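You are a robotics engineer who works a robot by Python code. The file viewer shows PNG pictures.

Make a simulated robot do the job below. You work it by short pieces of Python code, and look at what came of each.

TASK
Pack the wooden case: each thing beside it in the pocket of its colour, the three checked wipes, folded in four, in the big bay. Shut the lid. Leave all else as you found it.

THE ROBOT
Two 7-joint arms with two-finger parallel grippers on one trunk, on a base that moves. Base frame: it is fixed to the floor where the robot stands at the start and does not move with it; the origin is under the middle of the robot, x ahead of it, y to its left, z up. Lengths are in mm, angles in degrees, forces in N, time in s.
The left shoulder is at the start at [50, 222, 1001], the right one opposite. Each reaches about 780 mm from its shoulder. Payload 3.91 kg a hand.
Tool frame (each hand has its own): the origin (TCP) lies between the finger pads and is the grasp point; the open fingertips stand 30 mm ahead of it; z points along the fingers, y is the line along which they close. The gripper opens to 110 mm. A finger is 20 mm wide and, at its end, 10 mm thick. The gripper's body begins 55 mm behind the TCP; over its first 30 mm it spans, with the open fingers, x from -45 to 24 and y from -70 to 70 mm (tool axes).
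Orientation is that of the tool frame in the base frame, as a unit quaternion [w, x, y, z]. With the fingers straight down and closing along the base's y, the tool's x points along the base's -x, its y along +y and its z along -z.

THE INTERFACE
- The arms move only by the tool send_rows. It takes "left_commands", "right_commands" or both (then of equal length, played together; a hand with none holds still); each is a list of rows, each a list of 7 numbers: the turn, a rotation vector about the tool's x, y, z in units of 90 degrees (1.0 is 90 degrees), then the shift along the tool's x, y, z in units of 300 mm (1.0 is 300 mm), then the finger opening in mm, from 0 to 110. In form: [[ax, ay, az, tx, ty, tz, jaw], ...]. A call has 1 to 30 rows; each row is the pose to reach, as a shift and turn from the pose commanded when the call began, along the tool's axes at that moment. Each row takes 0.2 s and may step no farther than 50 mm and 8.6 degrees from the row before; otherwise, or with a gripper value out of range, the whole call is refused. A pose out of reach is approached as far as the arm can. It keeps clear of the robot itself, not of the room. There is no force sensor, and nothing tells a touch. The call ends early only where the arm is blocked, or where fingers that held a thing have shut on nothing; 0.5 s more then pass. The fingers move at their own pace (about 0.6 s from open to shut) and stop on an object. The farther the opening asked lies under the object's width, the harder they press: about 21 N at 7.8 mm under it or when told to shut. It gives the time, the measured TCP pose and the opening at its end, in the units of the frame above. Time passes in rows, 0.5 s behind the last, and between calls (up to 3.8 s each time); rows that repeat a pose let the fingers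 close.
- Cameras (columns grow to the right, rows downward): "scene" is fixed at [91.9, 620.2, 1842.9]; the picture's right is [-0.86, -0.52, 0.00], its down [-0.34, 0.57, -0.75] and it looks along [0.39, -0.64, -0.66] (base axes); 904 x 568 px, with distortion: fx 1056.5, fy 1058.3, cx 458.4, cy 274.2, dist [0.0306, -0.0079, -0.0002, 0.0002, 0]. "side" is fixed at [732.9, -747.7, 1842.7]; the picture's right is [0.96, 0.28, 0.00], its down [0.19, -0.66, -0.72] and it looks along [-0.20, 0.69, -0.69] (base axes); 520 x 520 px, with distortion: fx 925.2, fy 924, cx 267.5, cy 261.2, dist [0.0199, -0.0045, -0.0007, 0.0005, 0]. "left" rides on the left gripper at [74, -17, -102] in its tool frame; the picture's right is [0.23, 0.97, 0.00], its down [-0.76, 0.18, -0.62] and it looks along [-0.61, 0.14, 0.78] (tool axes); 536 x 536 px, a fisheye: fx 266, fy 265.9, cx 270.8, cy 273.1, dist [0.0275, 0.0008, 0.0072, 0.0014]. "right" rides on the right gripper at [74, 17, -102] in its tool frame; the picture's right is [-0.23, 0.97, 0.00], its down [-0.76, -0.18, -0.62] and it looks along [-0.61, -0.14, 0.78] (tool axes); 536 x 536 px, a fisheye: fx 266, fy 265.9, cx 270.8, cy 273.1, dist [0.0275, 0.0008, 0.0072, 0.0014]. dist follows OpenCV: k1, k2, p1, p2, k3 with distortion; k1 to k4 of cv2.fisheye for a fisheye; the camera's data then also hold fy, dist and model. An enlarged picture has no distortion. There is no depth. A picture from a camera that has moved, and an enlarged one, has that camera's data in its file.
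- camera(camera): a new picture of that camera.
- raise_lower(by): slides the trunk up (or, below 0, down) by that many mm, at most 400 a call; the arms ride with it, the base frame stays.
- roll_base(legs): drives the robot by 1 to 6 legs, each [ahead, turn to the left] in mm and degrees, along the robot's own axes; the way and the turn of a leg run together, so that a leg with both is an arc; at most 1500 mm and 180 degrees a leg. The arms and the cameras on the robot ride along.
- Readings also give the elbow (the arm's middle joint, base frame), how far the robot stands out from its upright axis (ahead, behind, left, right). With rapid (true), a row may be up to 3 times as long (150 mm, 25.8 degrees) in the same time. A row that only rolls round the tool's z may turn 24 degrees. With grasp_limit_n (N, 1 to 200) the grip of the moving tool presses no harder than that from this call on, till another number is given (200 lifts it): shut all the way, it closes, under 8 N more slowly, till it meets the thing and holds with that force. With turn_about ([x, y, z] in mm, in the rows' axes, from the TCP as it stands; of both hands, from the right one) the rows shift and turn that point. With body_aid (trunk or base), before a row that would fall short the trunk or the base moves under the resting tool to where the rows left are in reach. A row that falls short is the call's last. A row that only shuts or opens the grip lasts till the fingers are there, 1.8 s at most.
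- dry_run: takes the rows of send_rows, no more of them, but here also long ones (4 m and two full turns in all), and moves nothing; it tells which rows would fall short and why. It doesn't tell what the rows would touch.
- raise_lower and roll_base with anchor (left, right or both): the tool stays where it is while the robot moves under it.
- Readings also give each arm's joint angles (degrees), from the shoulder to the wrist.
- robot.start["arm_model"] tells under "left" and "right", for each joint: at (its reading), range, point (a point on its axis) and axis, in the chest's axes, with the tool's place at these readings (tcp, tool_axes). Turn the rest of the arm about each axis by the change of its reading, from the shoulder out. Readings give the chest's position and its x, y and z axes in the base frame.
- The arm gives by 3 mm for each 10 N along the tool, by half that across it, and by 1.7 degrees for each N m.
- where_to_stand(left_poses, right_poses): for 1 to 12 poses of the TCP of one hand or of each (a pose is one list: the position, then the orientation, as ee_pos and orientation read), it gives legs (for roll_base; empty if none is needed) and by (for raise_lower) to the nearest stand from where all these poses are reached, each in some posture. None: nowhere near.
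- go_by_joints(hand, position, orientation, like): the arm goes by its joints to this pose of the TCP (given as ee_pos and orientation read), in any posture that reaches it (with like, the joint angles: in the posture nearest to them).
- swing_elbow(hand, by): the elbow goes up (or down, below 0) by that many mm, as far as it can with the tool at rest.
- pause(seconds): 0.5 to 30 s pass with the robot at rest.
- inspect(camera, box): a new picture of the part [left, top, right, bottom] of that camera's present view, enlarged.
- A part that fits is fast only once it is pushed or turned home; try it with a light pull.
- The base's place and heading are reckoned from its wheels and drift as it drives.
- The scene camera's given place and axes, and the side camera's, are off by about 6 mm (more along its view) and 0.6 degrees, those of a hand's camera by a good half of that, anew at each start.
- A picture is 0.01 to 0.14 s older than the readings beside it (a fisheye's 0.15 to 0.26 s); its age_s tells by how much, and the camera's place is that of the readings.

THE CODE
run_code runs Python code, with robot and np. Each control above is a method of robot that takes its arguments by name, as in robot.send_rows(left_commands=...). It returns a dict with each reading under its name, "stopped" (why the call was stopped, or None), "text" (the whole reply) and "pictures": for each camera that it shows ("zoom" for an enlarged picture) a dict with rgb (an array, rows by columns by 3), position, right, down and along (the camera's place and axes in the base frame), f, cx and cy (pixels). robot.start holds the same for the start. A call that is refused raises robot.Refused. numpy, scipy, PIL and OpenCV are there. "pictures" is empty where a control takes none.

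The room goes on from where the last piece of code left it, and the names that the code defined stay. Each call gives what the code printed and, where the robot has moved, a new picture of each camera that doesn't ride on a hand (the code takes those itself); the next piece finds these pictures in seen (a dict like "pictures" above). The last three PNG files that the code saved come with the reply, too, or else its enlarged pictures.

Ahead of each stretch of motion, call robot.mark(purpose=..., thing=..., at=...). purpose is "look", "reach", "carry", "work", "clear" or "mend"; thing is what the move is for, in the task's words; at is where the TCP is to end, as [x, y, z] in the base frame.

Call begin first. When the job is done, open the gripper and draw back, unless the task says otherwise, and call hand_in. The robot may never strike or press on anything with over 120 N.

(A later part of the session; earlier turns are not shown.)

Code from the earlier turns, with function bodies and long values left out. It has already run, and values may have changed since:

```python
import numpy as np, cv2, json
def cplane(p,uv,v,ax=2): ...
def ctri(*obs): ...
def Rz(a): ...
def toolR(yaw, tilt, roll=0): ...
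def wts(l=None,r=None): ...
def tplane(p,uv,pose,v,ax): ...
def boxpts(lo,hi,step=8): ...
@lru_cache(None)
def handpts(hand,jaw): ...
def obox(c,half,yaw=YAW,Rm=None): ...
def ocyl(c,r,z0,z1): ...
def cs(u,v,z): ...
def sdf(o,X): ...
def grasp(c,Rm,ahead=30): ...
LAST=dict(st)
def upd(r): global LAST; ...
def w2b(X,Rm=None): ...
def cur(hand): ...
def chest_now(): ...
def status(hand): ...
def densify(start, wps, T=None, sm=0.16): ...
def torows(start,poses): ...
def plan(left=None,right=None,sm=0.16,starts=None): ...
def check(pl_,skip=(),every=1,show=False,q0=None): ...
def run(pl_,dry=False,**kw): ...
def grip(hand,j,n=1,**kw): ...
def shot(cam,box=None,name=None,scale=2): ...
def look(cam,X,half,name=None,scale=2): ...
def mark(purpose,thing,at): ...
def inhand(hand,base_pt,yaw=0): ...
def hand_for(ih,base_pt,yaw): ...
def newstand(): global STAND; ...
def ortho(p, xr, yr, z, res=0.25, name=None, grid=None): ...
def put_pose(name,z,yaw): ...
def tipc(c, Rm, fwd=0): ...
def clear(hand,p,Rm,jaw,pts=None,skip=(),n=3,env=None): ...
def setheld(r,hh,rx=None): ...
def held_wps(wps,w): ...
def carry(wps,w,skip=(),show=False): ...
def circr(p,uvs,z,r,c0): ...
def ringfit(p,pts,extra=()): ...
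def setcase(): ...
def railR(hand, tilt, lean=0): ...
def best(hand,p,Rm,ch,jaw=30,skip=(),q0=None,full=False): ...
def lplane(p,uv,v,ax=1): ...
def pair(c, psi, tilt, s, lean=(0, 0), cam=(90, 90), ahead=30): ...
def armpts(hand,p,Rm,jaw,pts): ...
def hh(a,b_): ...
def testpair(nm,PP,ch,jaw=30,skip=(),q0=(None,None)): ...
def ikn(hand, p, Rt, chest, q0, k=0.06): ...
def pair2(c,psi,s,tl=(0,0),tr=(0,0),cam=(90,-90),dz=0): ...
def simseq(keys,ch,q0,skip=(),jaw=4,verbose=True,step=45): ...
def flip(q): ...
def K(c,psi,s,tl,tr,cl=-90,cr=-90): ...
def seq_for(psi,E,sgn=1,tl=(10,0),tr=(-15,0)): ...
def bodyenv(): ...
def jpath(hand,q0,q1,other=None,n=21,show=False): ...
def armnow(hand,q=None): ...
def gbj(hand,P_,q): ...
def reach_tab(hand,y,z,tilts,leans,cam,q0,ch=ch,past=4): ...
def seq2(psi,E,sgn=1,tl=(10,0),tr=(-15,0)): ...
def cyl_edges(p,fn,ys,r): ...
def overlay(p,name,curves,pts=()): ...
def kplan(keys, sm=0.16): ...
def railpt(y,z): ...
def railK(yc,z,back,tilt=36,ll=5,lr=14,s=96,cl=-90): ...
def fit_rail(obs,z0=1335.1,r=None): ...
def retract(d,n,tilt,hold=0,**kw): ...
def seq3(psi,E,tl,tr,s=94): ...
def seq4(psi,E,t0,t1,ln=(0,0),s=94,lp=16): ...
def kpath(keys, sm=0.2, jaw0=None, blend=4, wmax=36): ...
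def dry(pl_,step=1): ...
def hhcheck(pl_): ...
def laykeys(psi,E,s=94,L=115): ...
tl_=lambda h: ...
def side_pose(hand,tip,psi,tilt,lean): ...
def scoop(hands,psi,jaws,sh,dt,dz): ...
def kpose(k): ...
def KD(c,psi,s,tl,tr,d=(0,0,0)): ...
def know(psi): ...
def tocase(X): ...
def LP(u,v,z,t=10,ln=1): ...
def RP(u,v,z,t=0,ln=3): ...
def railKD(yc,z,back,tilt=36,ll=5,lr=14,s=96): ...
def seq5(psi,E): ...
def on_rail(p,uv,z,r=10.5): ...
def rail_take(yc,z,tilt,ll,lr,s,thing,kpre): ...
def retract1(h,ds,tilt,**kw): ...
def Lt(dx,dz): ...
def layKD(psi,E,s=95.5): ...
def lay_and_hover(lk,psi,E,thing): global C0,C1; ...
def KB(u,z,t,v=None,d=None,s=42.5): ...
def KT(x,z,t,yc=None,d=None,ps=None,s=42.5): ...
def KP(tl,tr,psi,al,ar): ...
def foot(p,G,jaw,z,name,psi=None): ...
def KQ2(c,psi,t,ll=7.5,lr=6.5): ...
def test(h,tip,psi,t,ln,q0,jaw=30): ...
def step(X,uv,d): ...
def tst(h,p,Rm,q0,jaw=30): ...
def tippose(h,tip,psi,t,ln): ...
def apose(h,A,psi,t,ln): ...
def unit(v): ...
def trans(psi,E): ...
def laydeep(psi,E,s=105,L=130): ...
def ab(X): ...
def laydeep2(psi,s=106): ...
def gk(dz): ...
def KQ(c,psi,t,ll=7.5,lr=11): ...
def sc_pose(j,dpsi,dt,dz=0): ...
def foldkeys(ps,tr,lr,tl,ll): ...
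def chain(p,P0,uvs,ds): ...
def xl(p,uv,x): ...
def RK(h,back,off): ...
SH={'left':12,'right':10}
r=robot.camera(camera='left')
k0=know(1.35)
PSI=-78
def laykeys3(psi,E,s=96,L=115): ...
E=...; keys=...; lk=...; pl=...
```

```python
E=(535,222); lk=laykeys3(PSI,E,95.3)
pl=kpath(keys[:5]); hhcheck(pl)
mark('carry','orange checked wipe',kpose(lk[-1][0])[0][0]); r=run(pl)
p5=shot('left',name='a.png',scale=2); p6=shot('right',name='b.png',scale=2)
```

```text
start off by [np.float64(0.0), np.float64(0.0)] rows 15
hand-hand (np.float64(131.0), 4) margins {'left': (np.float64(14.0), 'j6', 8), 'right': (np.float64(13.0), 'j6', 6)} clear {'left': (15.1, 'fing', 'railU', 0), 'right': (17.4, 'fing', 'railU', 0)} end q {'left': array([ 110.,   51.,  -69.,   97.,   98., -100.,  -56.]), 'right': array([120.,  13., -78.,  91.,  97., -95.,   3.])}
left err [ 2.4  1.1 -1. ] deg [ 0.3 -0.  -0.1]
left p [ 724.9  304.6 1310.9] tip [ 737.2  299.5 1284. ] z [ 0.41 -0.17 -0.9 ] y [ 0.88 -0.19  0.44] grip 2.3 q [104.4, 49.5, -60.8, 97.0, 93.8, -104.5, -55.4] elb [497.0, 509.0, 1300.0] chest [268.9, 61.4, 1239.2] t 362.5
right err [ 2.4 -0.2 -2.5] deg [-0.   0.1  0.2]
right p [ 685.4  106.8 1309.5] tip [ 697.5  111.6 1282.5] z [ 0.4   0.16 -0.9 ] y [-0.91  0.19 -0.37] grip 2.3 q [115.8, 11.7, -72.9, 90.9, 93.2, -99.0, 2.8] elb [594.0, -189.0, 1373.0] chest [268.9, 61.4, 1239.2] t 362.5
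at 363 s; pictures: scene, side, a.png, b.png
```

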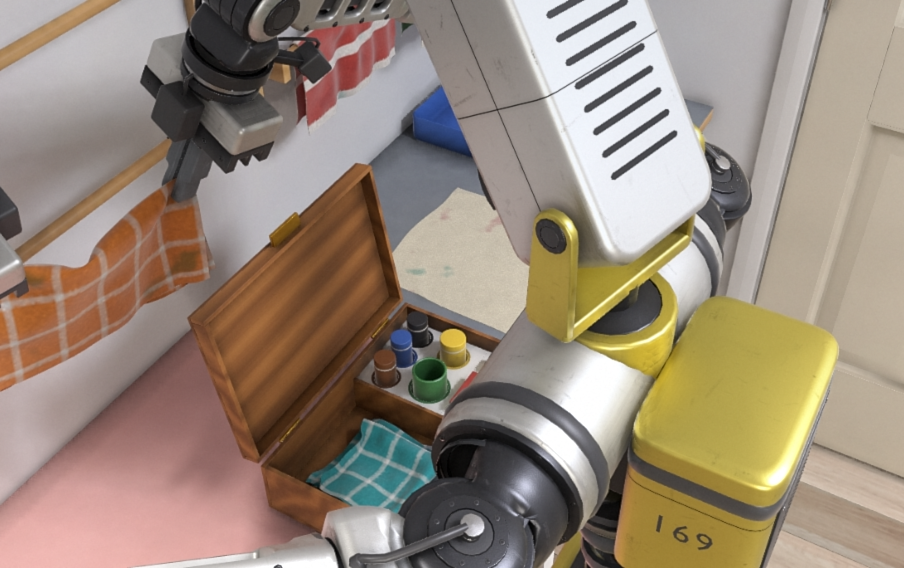

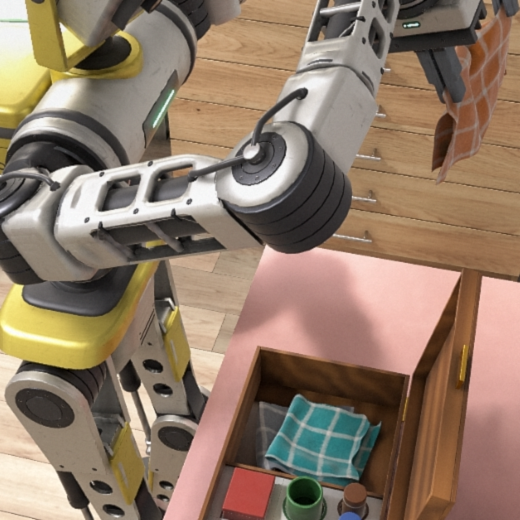

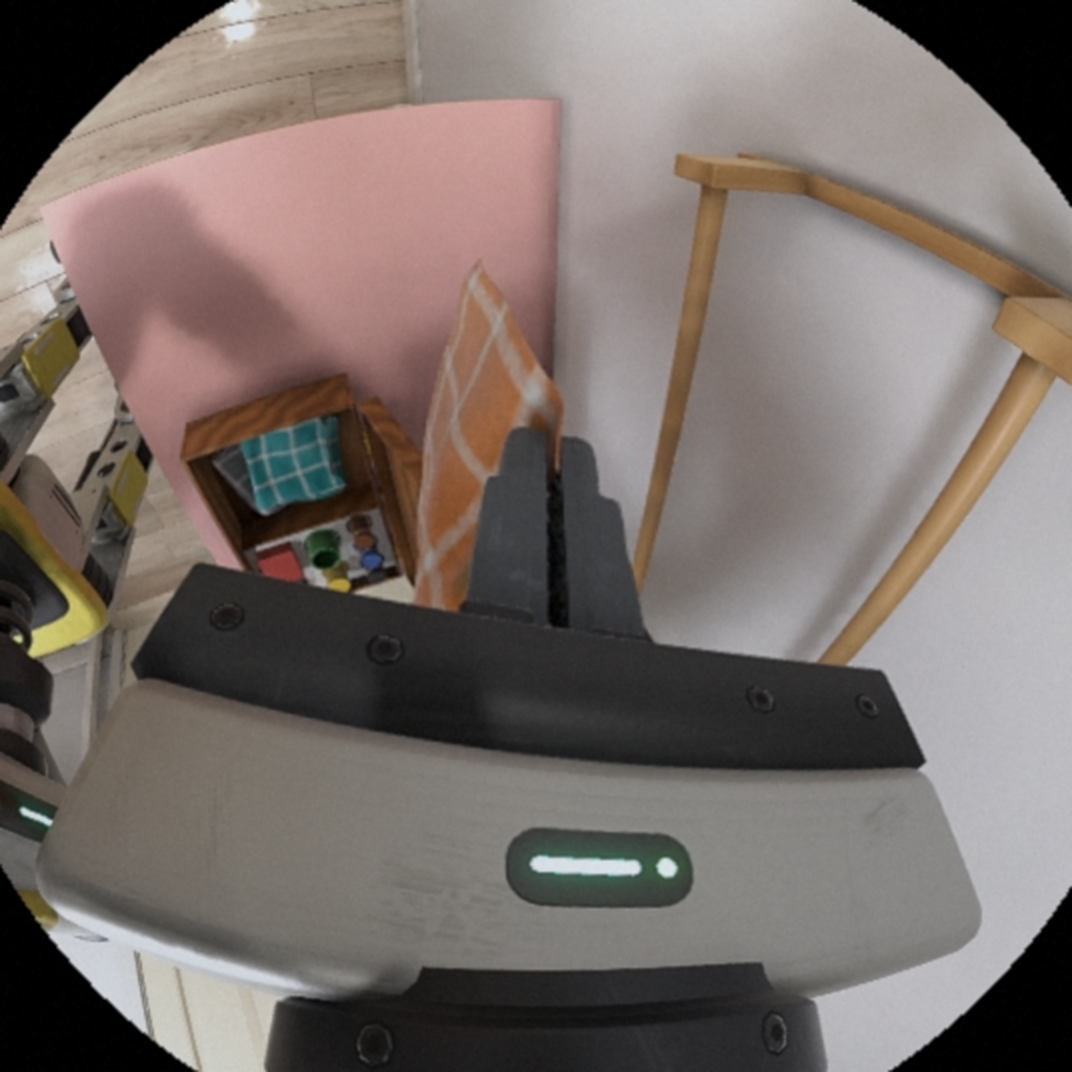

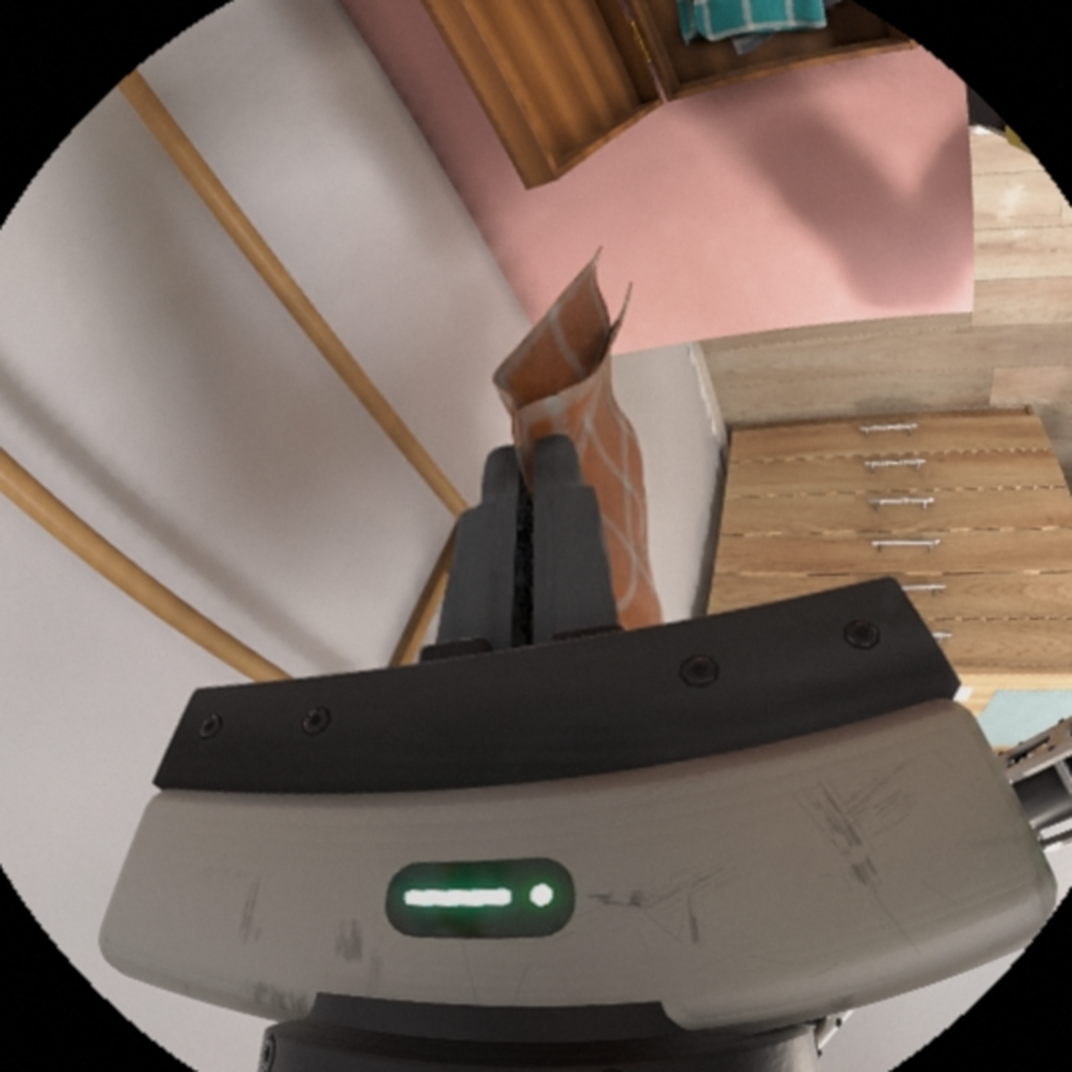

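```python
p5=shot('scene',[0,165,260,400],'a.png',scale=1); p6=shot('side',[370,0,520,200],'b.png',scale=2); p7=shot('right',[225,110,345,230],'c.png',scale=2)
```

```text
at 363 s; pictures: a.png, b.png, c.png
```

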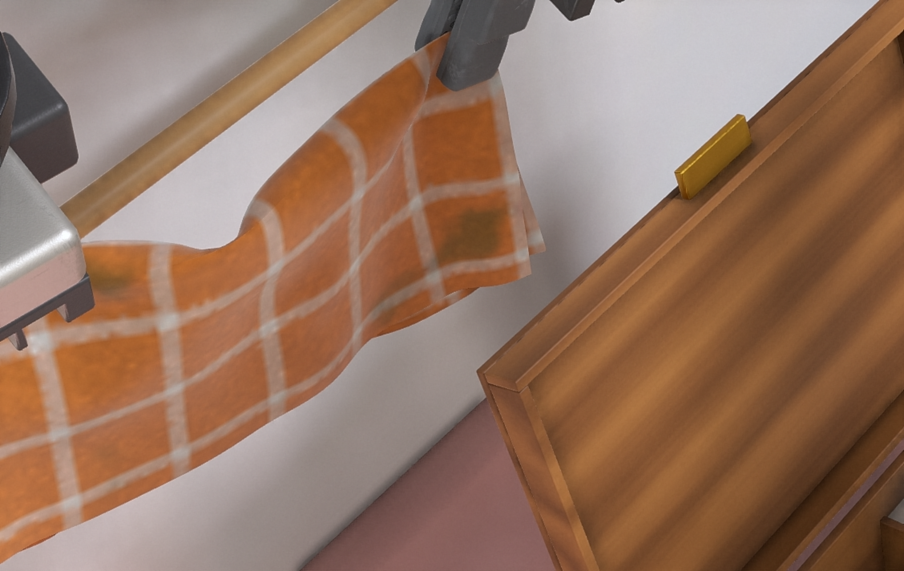

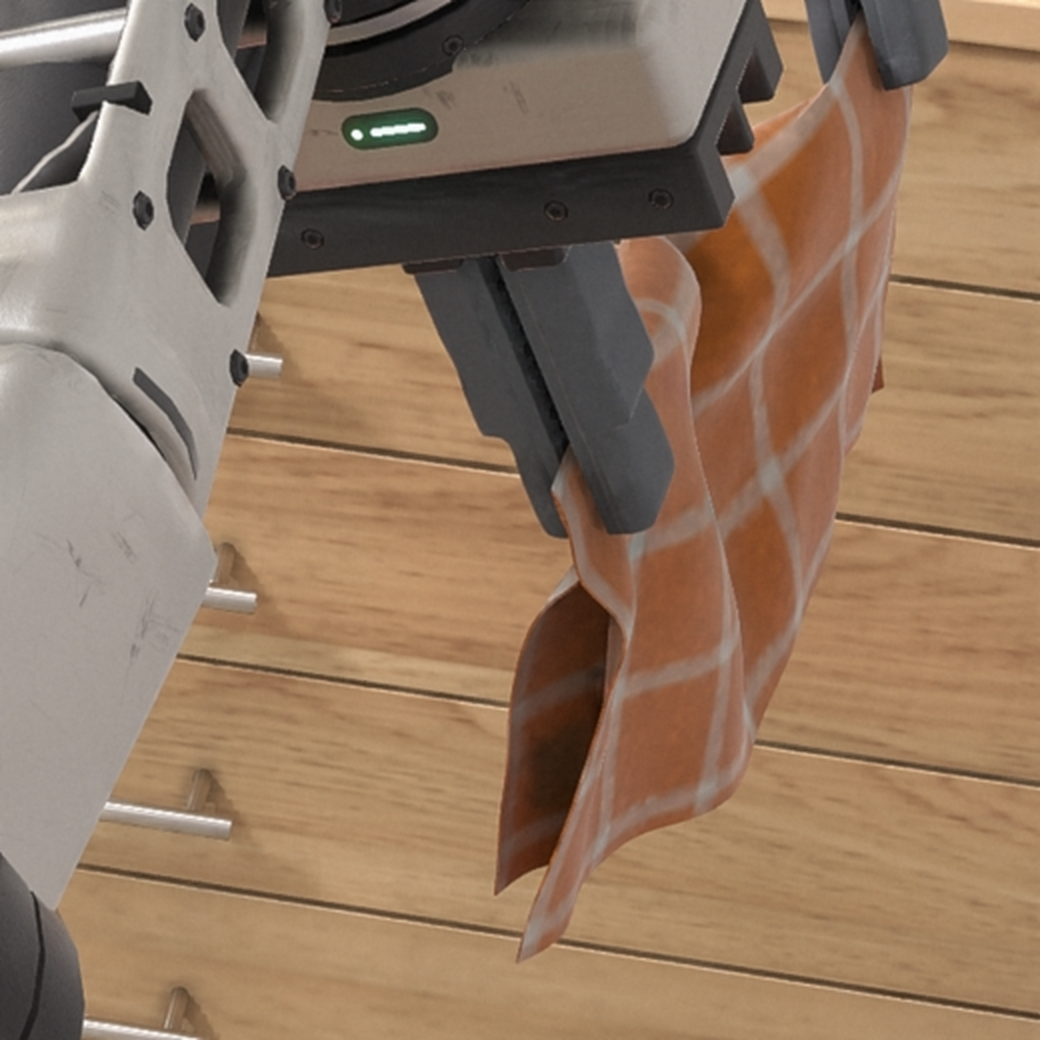

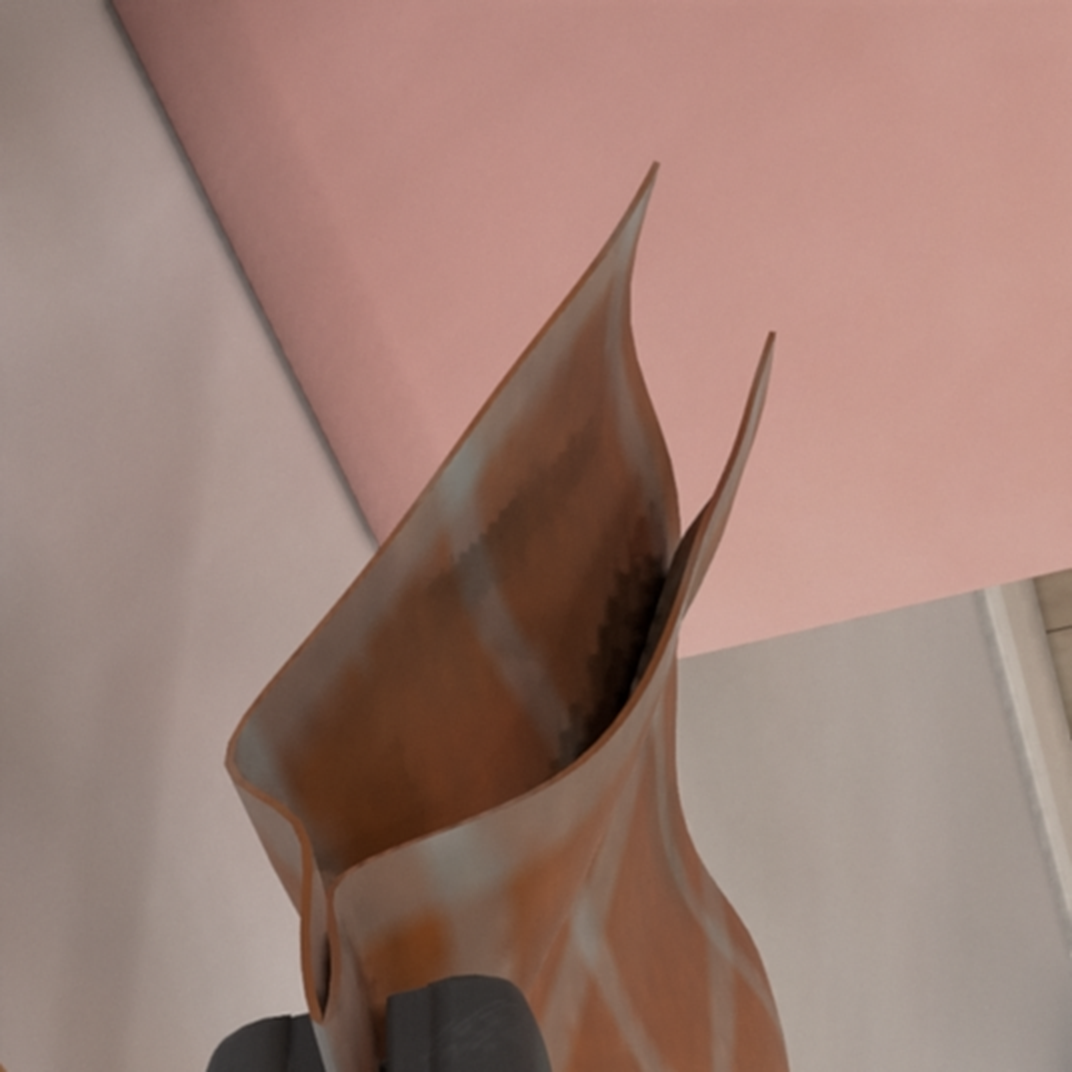

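```python
for z,row in ((1255,[(42,345),(168,320),(276,268),(358,195),(410,115),(495,85)]),(1215,[(58,433),(175,392),(268,328),(355,262),(415,205),(510,182)]),(1178,[(70,510),(180,458),(277,400),(356,345),(435,277),(523,257)])):
    P_=np.array([cplane(p5,uv,z) for uv in row]); print(P_[:,:2].round(0).tolist(),np.linalg.norm(np.diff(P_,axis=0),axis=1).round(1))
print(ctri((p7,(657,162)),(p6,(520,962))),ctri((p7,(773,332)),(p6,(497,893))))
```

```text
[[737.0, 277.0], [710.0, 246.0], [698.0, 208.0], [702.0, 165.0], [718.0, 121.0], [703.0, 92.0]] [40.6 39.7 43.4 46.5 33.2]
[[741.0, 281.0], [721.0, 246.0], [718.0, 205.0], [716.0, 163.0], [720.0, 128.0], [698.0, 99.0]] [40.  40.6 42.3 35.7 36.1]
[[745.0, 285.0], [731.0, 247.0], [723.0, 208.0], [719.0, 171.0], [720.0, 127.0], [698.0, 100.0]] [40.6 40.3 36.9 44.  34.1]
(array([ 695. ,   90.3, 1179.3]), [0.2, 0.2]) (array([ 686.9,  106.4, 1184.3]), [0.4, 0.4])
at 363 s; pictures: none, as the robot has not moved
```

```python
E=(535,221); lk=laykeys3(PSI,E,106,L=118)
k0=know(-12)
pl=kpath([(k0,0,0),(KD((682,262,1150),-42,104,(10,2),(2,8)),0,210)]+lk); hhcheck(pl); dry(pl)
```

```text
start off by [np.float64(0.0), np.float64(0.0)] rows 28
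hand-hand (np.float64(88.0), 26) margins {'left': (np.float64(11.0), 'j6', 0), 'right': (np.float64(10.0), 'j2', 11)} clear {'left': (35.4, 'drum', 'lidL', 27), 'right': (17.8, 'body', 'cL', 27)} end q {'left': array([  67.,   12.,  -98.,   55.,   72.,  -77., -121.]), 'right': array([  71.,   -1., -118.,   91.,   65.,  -53.,   94.])}
every row is in reach
at 363 s; pictures: scene, side
```

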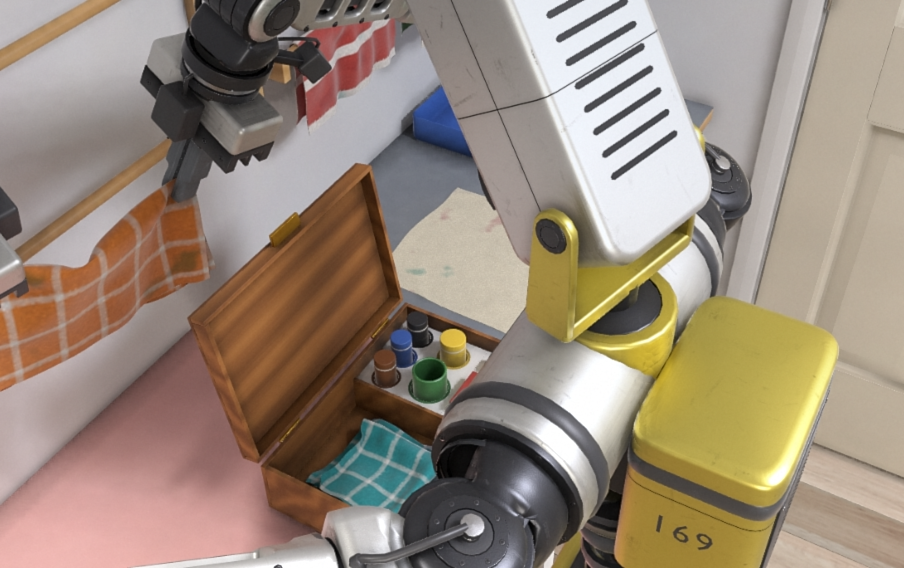

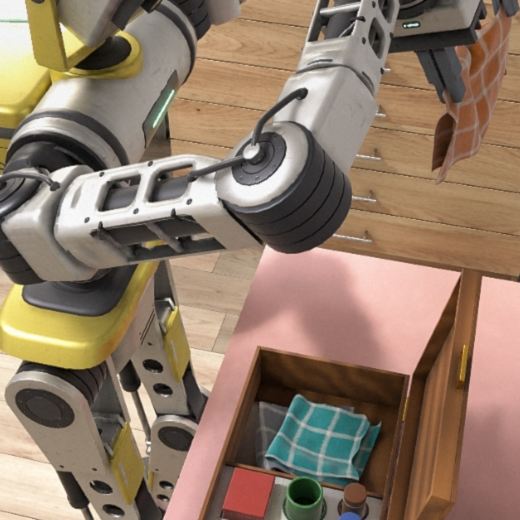

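```python
def laykeys3(psi,E,s=96,L=115):
    a=Rz(psi)@[0,1,0]; b_=Rz(psi)@[-1,0,0]; C=np.array([*E,0.])+a*L; out=[]
    for (b,z),tl,tr,dp,v in (((86,990),-4,-21,5,210),((86,903),-9,-27,1.5,150),((80,881),-11,-27,0.5,80),((52,873),-12,-25,0,90),((22,866),-12,-22,0,100),((-28,810),-12,-15,0,110),((-56,785.5),-12,-11,0,60)):
        out.append((KD(C+b_*b+[0,0,z],psi+dp,s,(tl,1),(tr,2)),0,v))
    return out
lk=laykeys3(PSI,E,106,L=118)
pl=kpath([(k0,0,0),(KD((682,262,1150),-42,104,(10,2),(2,8)),0,210)]+lk[:2]); r=run(pl)
p5=shot('left',name='a.png',scale=2); p6=shot('right',name='b.png',scale=2); p7=look('side',(635,325,850),75,'c.png')
```

```text
start off by [np.float64(0.0), np.float64(0.0)] rows 17
left err [-1.2 -1.8 -0.7] deg [-0.5  0.2 -0. ]
left p [736.  348.2 931.9] tip [734.4 352.4 902.2] z [-0.06  0.14 -0.99] y [ 0.23 -0.96 -0.15] grip 2.3 q [71.2, 45.0, -84.8, 86.6, 73.1, -88.7, -126.1] elb [513.0, 491.0, 1169.0] chest [268.9, 61.5, 1239.4] t 367.1
right err [0.4 0.1 0.3] deg [-0.1  0.  -0.1]
right p [532.  291.5 930. ] tip [529.8 304.9 903.3] z [-0.07  0.45 -0.89] y [-0.21  0.87  0.45] grip 2.3 q [74.3, -11.4, -103.5, 88.1, 71.6, -52.7, 93.1] elb [601.0, -68.0, 1157.0] chest [268.9, 61.5, 1239.4] t 367.1
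at 367 s; pictures: scene, side, a.png, b.png, c.png
```

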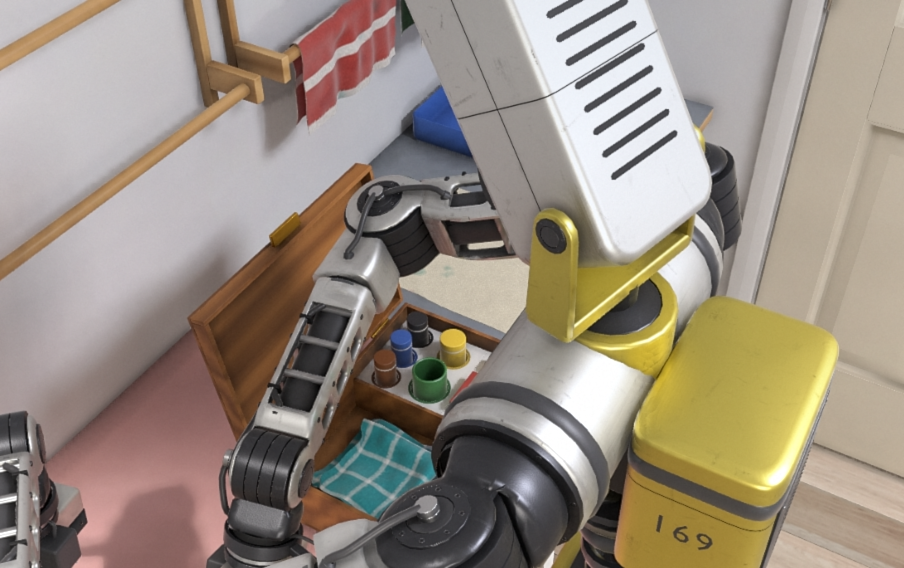

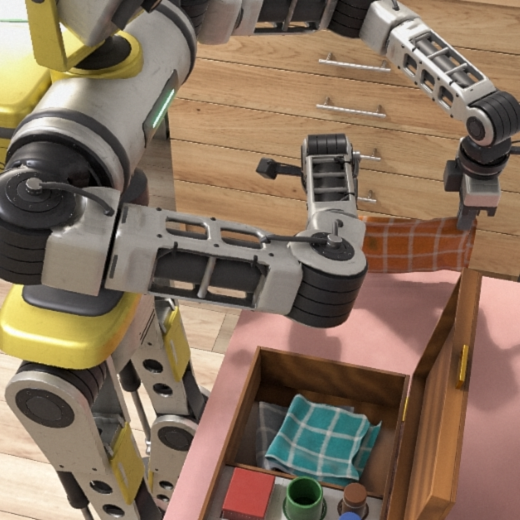

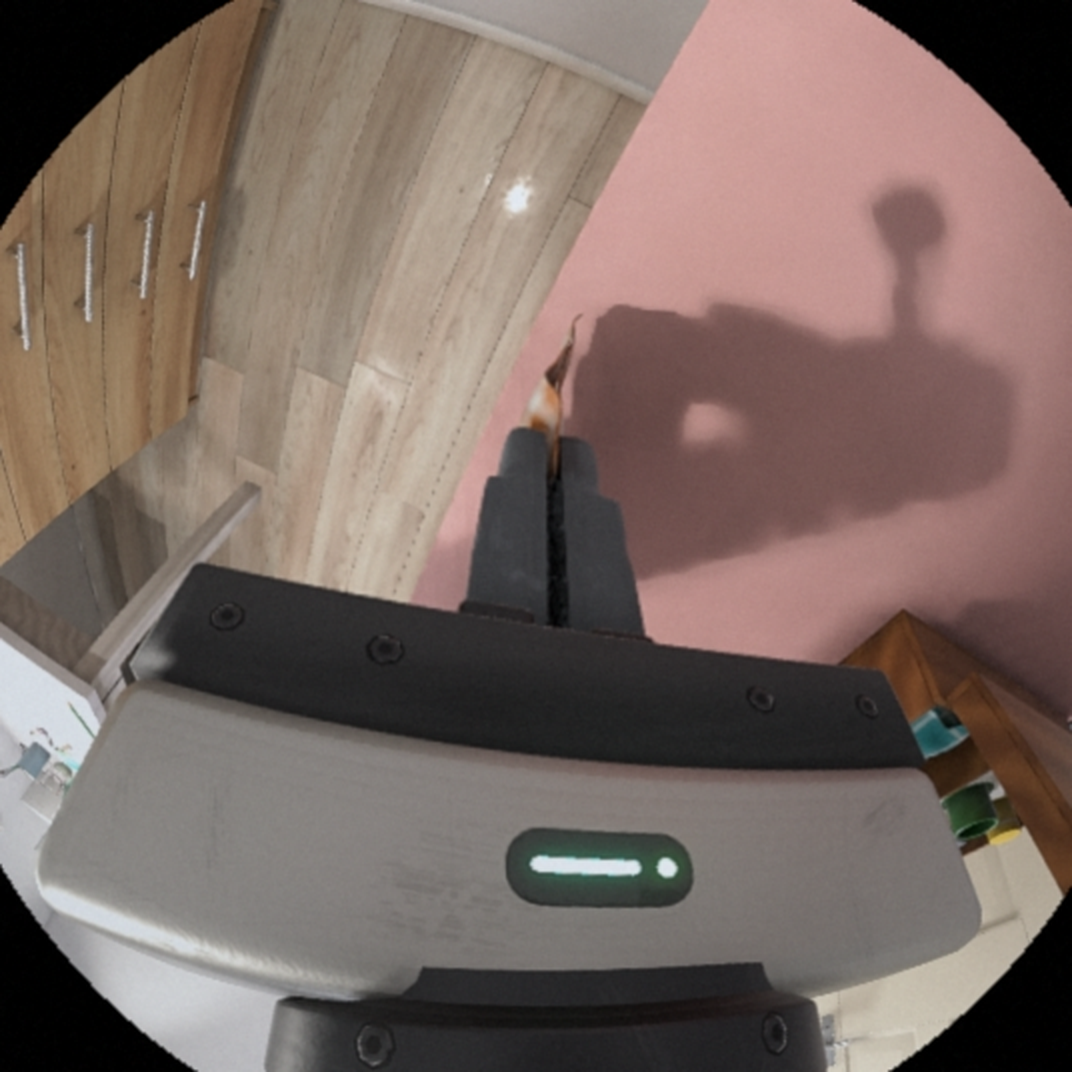

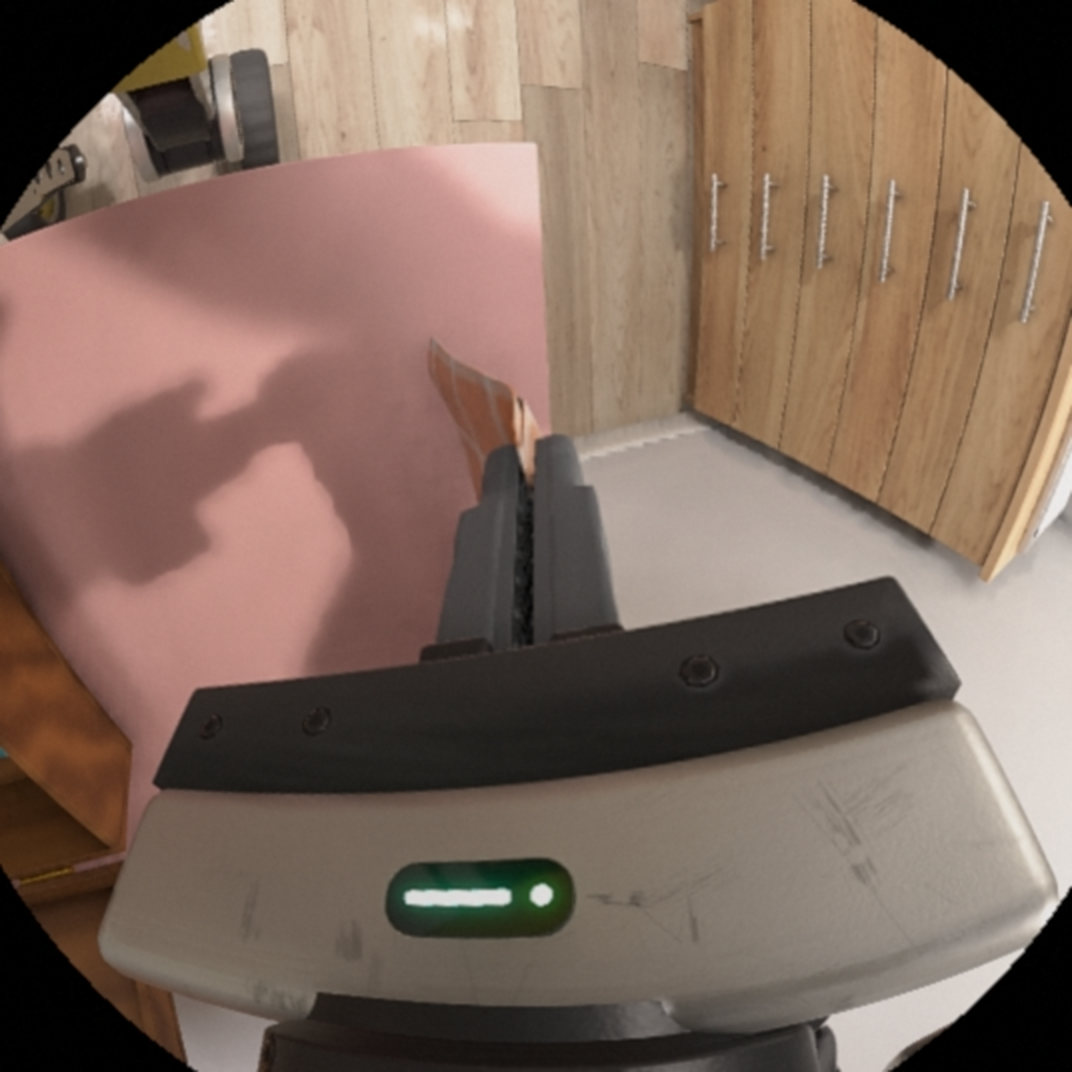

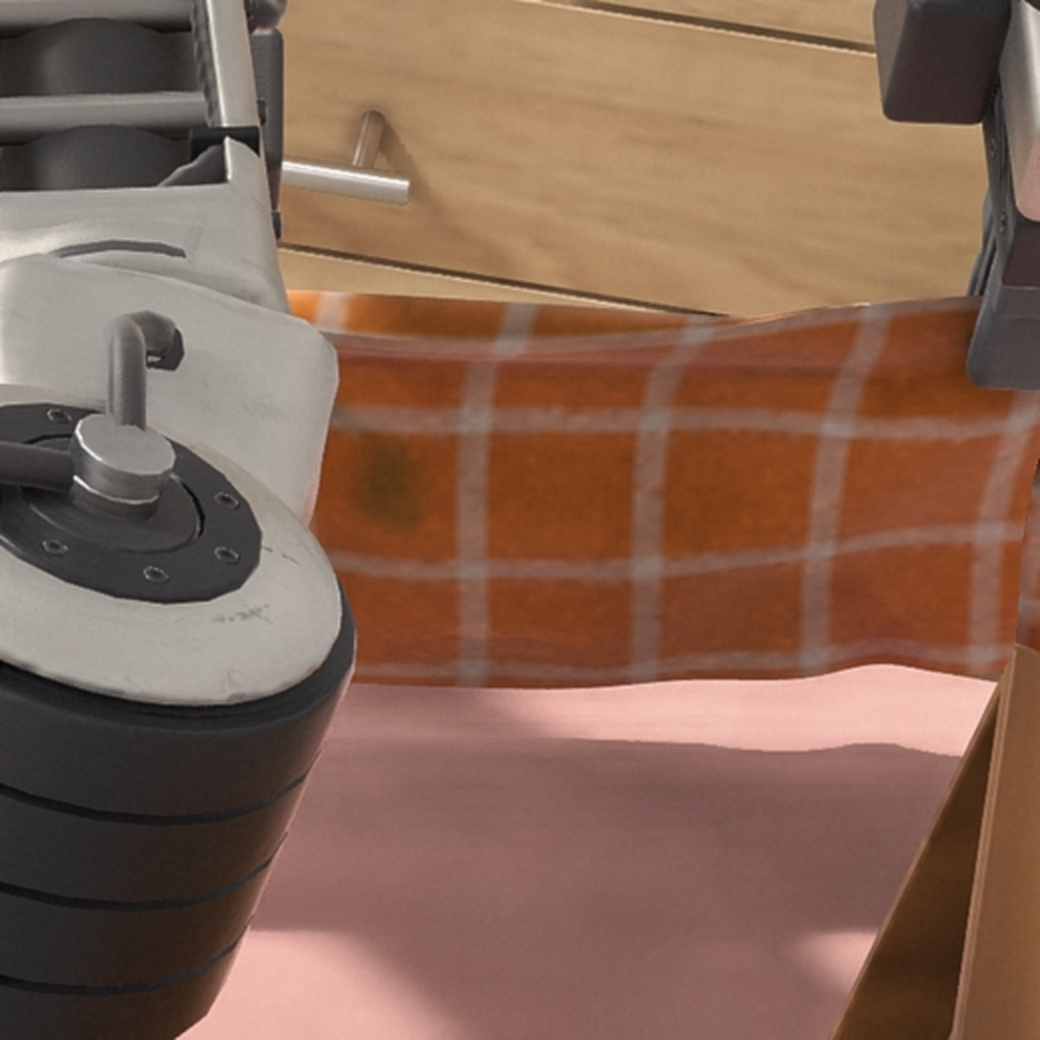

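```python
pl=kpath([(know(PSI+1.5),0,0)]+lk[2:]); hhcheck(pl); r=run(pl)
p5=shot('left',name='a.png',scale=2); p6=shot('right',name='b.png',scale=2); p7=look('side',(640,245,780),80,'c.png')
```

```text
start off by [np.float64(0.0), np.float64(0.0)] rows 15
hand-hand (np.float64(85.0), 12) margins {'left': (np.float64(27.0), 'j6', 0), 'right': (np.float64(12.0), 'j2', 0)} clear {'left': (35.4, 'drum', 'lidL', 14), 'right': (17.8, 'body', 'cL', 14)} end q {'left': array([  63.,   13.,  -92.,   55.,   66.,  -80., -123.]), 'right': array([  67.,    1., -114.,   91.,   63.,  -57.,   91.])}
left err [-0. -0. -0.] deg [ 0.2  0.3 -0. ]
left p [767.5 206.8 814.8] tip [765.6 212.9 785.5] z [-0.06  0.2  -0.98] y [ 0.2  -0.96 -0.21] grip 2.3 q [62.5, 12.3, -89.4, 54.3, 64.5, -81.3, -123.3] elb [569.0, 341.0, 1103.0] chest [268.9, 61.4, 1239.1] t 370.5
right err [ 0.1 -0.3 -0.6] deg [ 0.3  0.  -0.2]
right p [558.7 162.6 814.3] tip [558.5 168.6 784.9] z [-0.01  0.2  -0.98] y [-0.2   0.96  0.2 ] grip 2.3 q [70.4, -0.4, -117.6, 91.3, 64.5, -53.5, 93.7] elb [605.0, -127.0, 1130.0] chest [268.9, 61.4, 1239.1] t 370.5
at 371 s; pictures: scene, side, a.png, b.png, c.png
```

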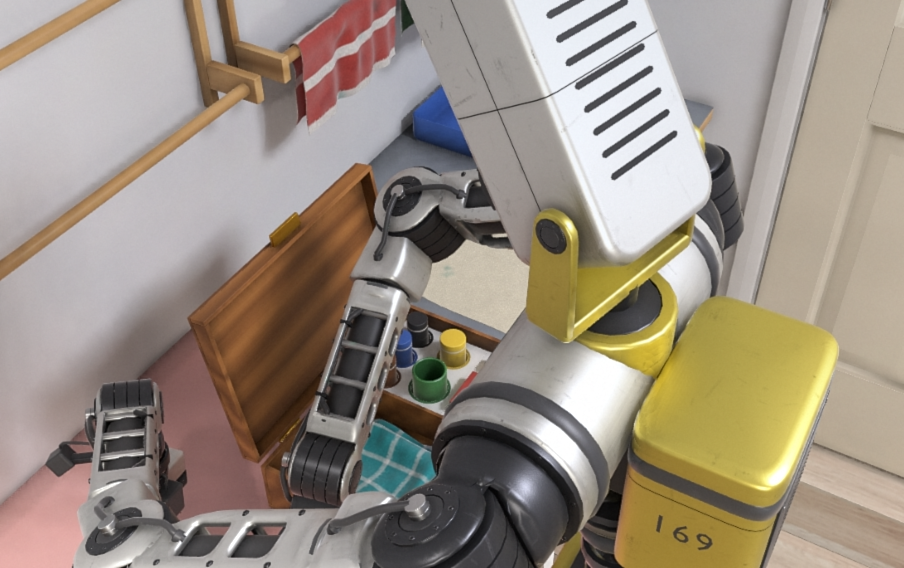

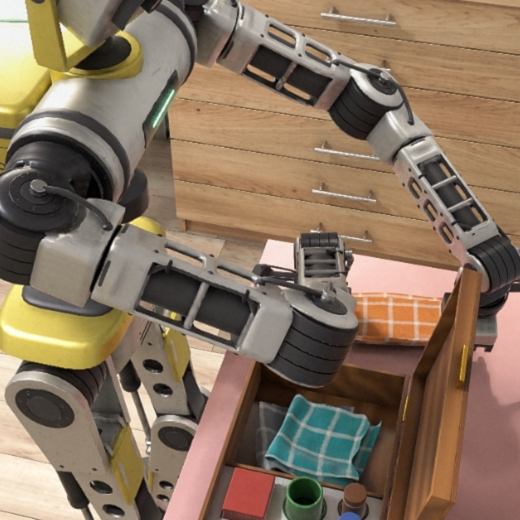

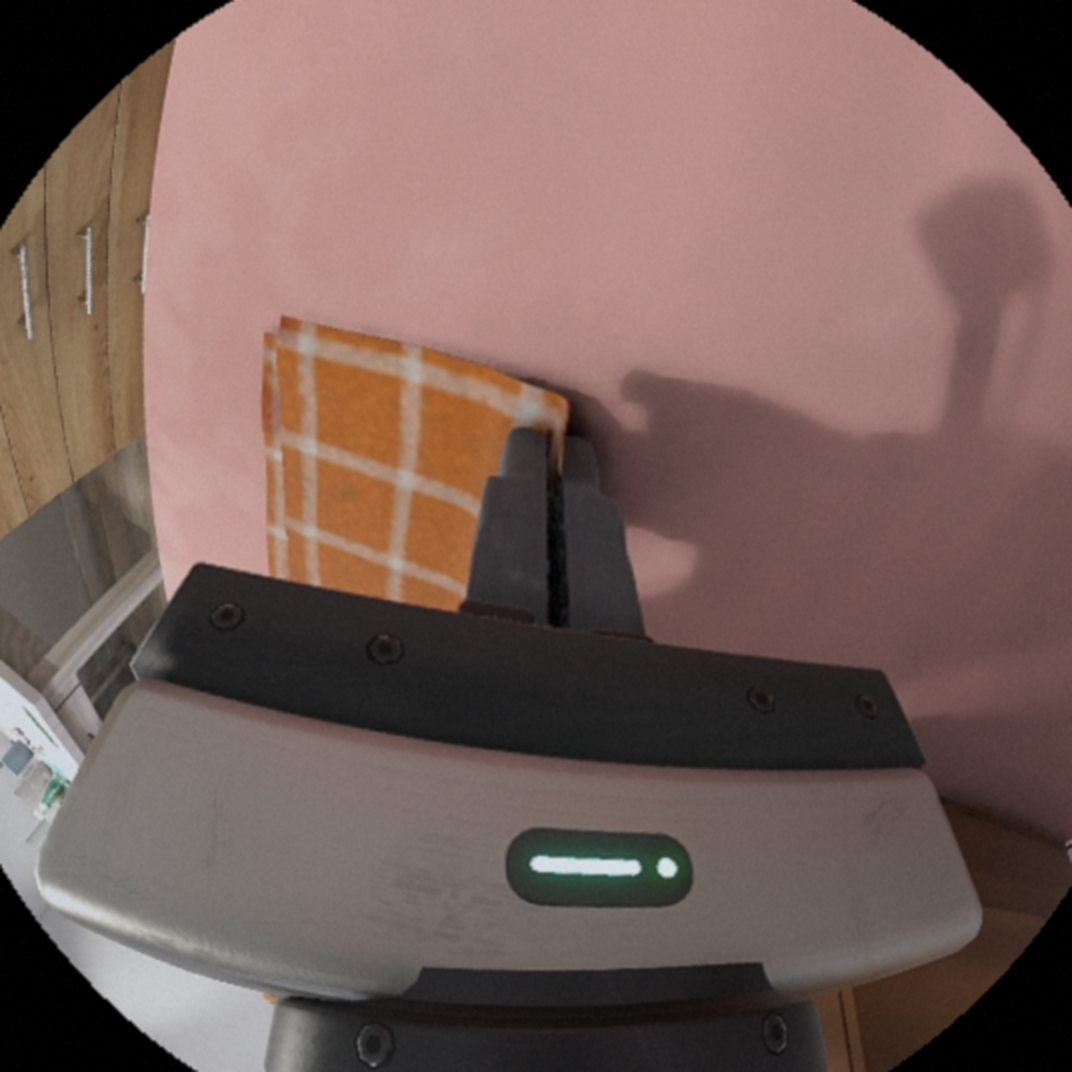

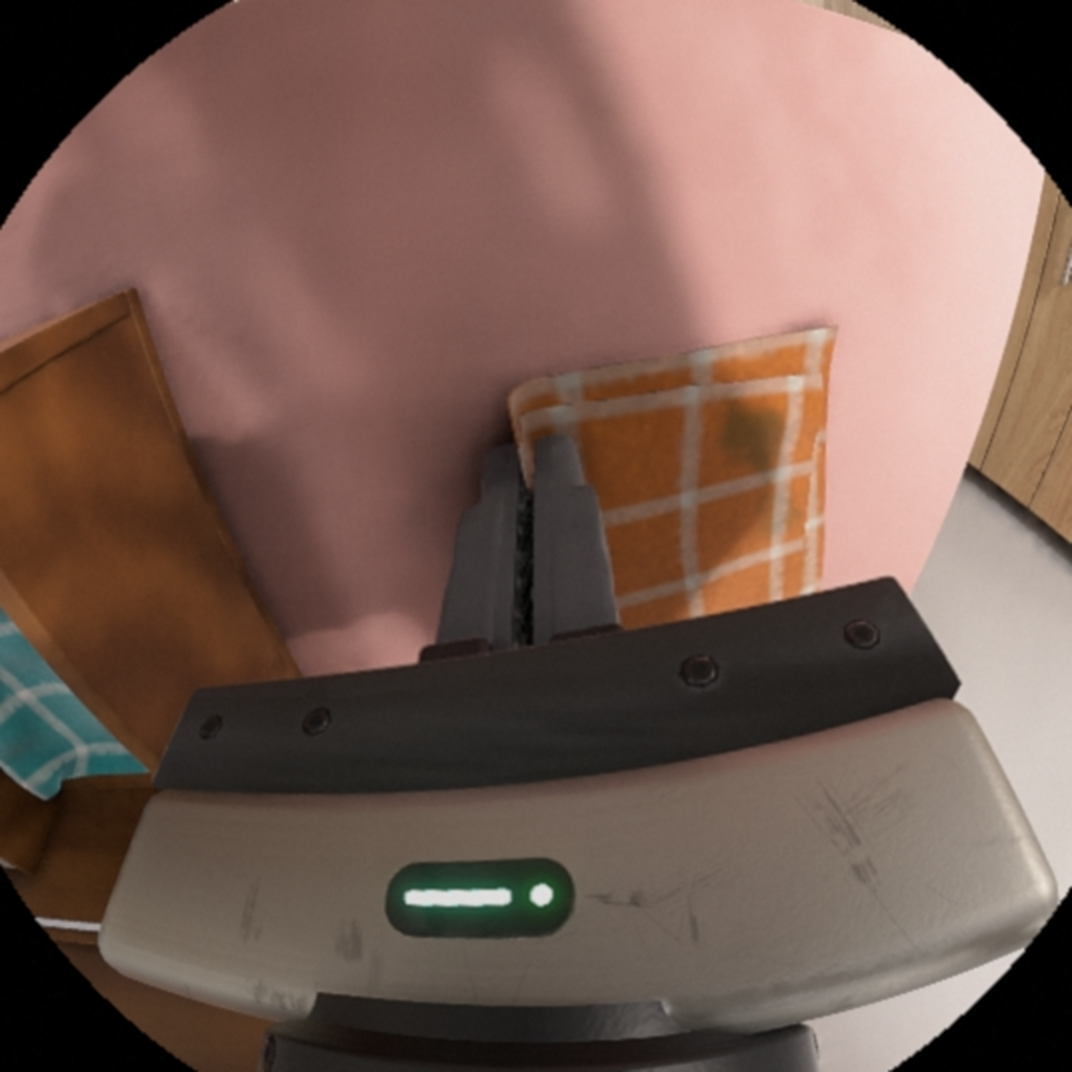

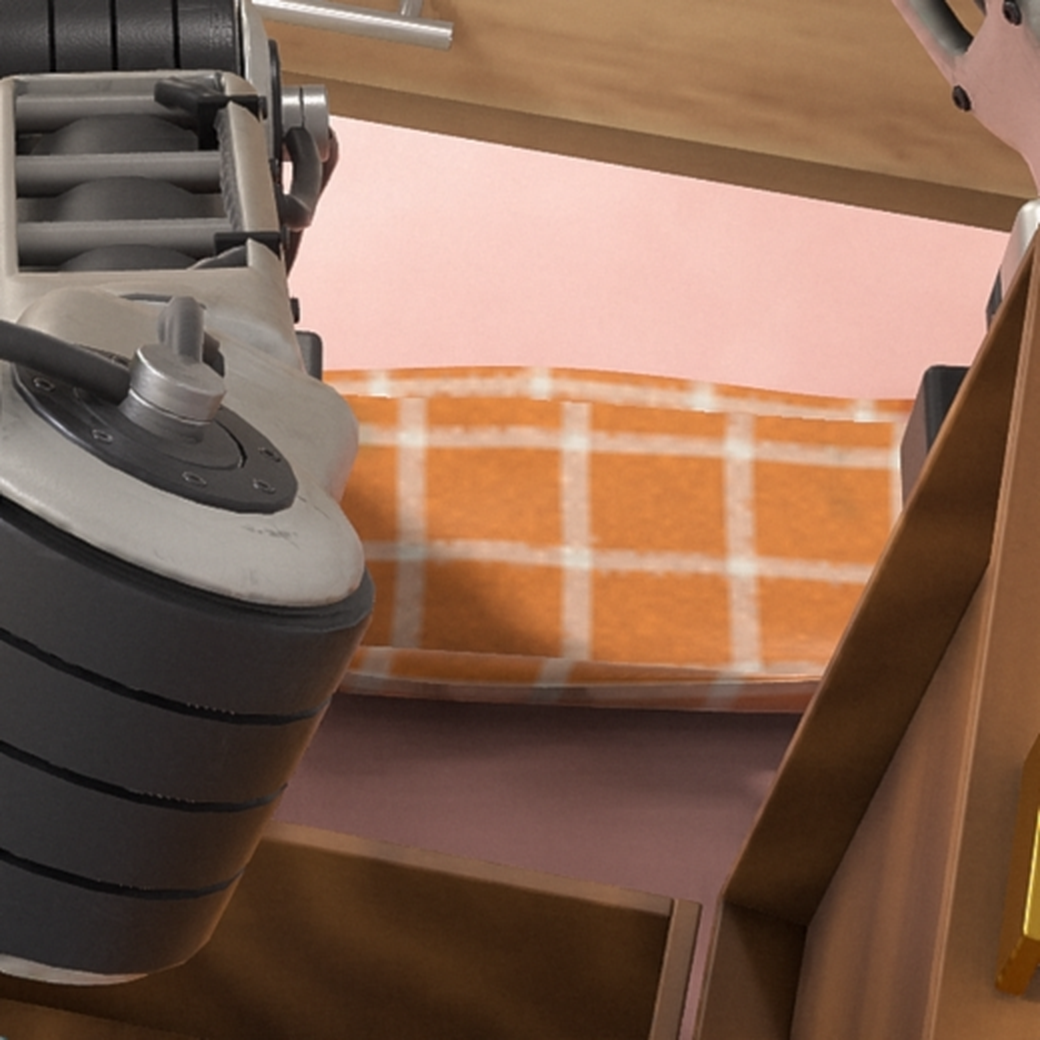

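```python
for nm,p_,uvs in (('R',p6,[(520,385),(568,373),(700,352),(835,327),(828,375),(575,400),(795,377),(820,440)]),('L',p5,[(283,316),(264,334),(414,346),(565,398)])):
    print(nm,[cplane(p_,uv,779.5)[:2].round(1).tolist() for uv in uvs])
C0,C1=p5,p6
psi=PSI; E3=np.array([*E,0.]); a=Rz(psi)@[0,1,0]; b_=Rz(psi)@[-1,0,0]
kl=know(PSI); k1=kl.copy(); k1[2]+=3; k2=kl.copy(); k2[2]+=30
kup=KD(E3+a*75+b_*5+[0,0,875],psi+42,84,(0,8),(-5,8))
kpre=KD(E3+[-5,-15,838]+a*15,psi+92,46,(2,6),(2,11))
pl=kpath([(kl,24,0),(k1,36,8),(k2,38,90),(kup,36,200),(kpre,30,170)],sm=0.16); hhcheck(pl); print([ (x[0]+30*x[1][:,2]).round(0) for x in kpose(kpre)])
```

```text
R [[534.6, 166.1], [532.6, 179.3], [529.0, 218.3], [521.0, 266.9], [537.5, 267.9], [540.7, 181.2], [538.0, 254.0], [562.1, 271.0]]
L [[768.3, 309.2], [759.3, 315.3], [777.7, 263.4], [784.4, 217.7]]
start off by [np.float64(0.0), np.float64(0.0)] rows 20
hand-hand (np.float64(30.0), 18) margins {'left': (np.float64(13.0), 'j4', 17), 'right': (np.float64(22.0), 'j2', 8)} clear {'left': (34.8, 'drum', 'lidL', 1), 'right': (17.4, 'body', 'cL', 0)} end q {'left': array([ 39.,  60., -79., 131.,  47., -76.,  -6.]), 'right': array([  81.,   -0., -118.,  100.,   72.,  -53.,    5.])}
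[array([534., 254., 838.]), array([556., 164., 838.])]
at 371 s; pictures: none, as the robot has not moved
```

```python
kpre=KP((535,252,832),(547,173,832),10,(1,4.5),(1,13))
pl=kpath([(kl,24,0),(k1,36,8),(k2,38,90),(kup,36,200),(kpre,30,170)],sm=0.16); hhcheck(pl)
mark('reach','orange checked wipe',kpose(kpre)[0][0]-[0,0,50]); r=run(pl)
p5=shot('left',name='a.png',scale=2); p6=shot('right',name='b.png',scale=2)
```

```text
start off by [np.float64(0.0), np.float64(0.0)] rows 19
hand-hand (np.float64(20.0), 17) margins {'left': (np.float64(15.0), 'j4', 16), 'right': (np.float64(22.0), 'j2', 8)} clear {'left': (34.8, 'drum', 'lidL', 1), 'right': (17.4, 'body', 'cL', 0)} end q {'left': array([ 40.,  57., -80., 129.,  49., -77., -10.]), 'right': array([  80.,   -1., -119.,   99.,   70.,  -51.,   11.])}
left err [-0.1  0.1 -0.5] deg [-0.1 -0.6 -0.2]
left p [533.9 254.3 861.4] tip [535.2 252.  831.5] z [ 0.04 -0.08 -1.  ] y [0.98 0.17 0.03] grip 30.4 q [40.8, 57.8, -81.0, 129.3, 48.3, -76.2, -9.4] elb [415.0, 532.0, 1108.0] chest [268.9, 61.3, 1239.0] t 374.6
right err [-0.5 -0.   0.1] deg [-0.4 -0.1  0.4]
right p [547.1 166.3 861.3] tip [546.5 172.8 832. ] z [-0.02  0.22 -0.98] y [-0.98 -0.18 -0.02] grip 30.4 q [83.4, -3.4, -122.2, 99.2, 72.6, -47.9, 12.1] elb [620.0, -111.0, 1194.0] chest [268.9, 61.3, 1239.0] t 374.6
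at 375 s; pictures: scene, side, a.png, b.png
```

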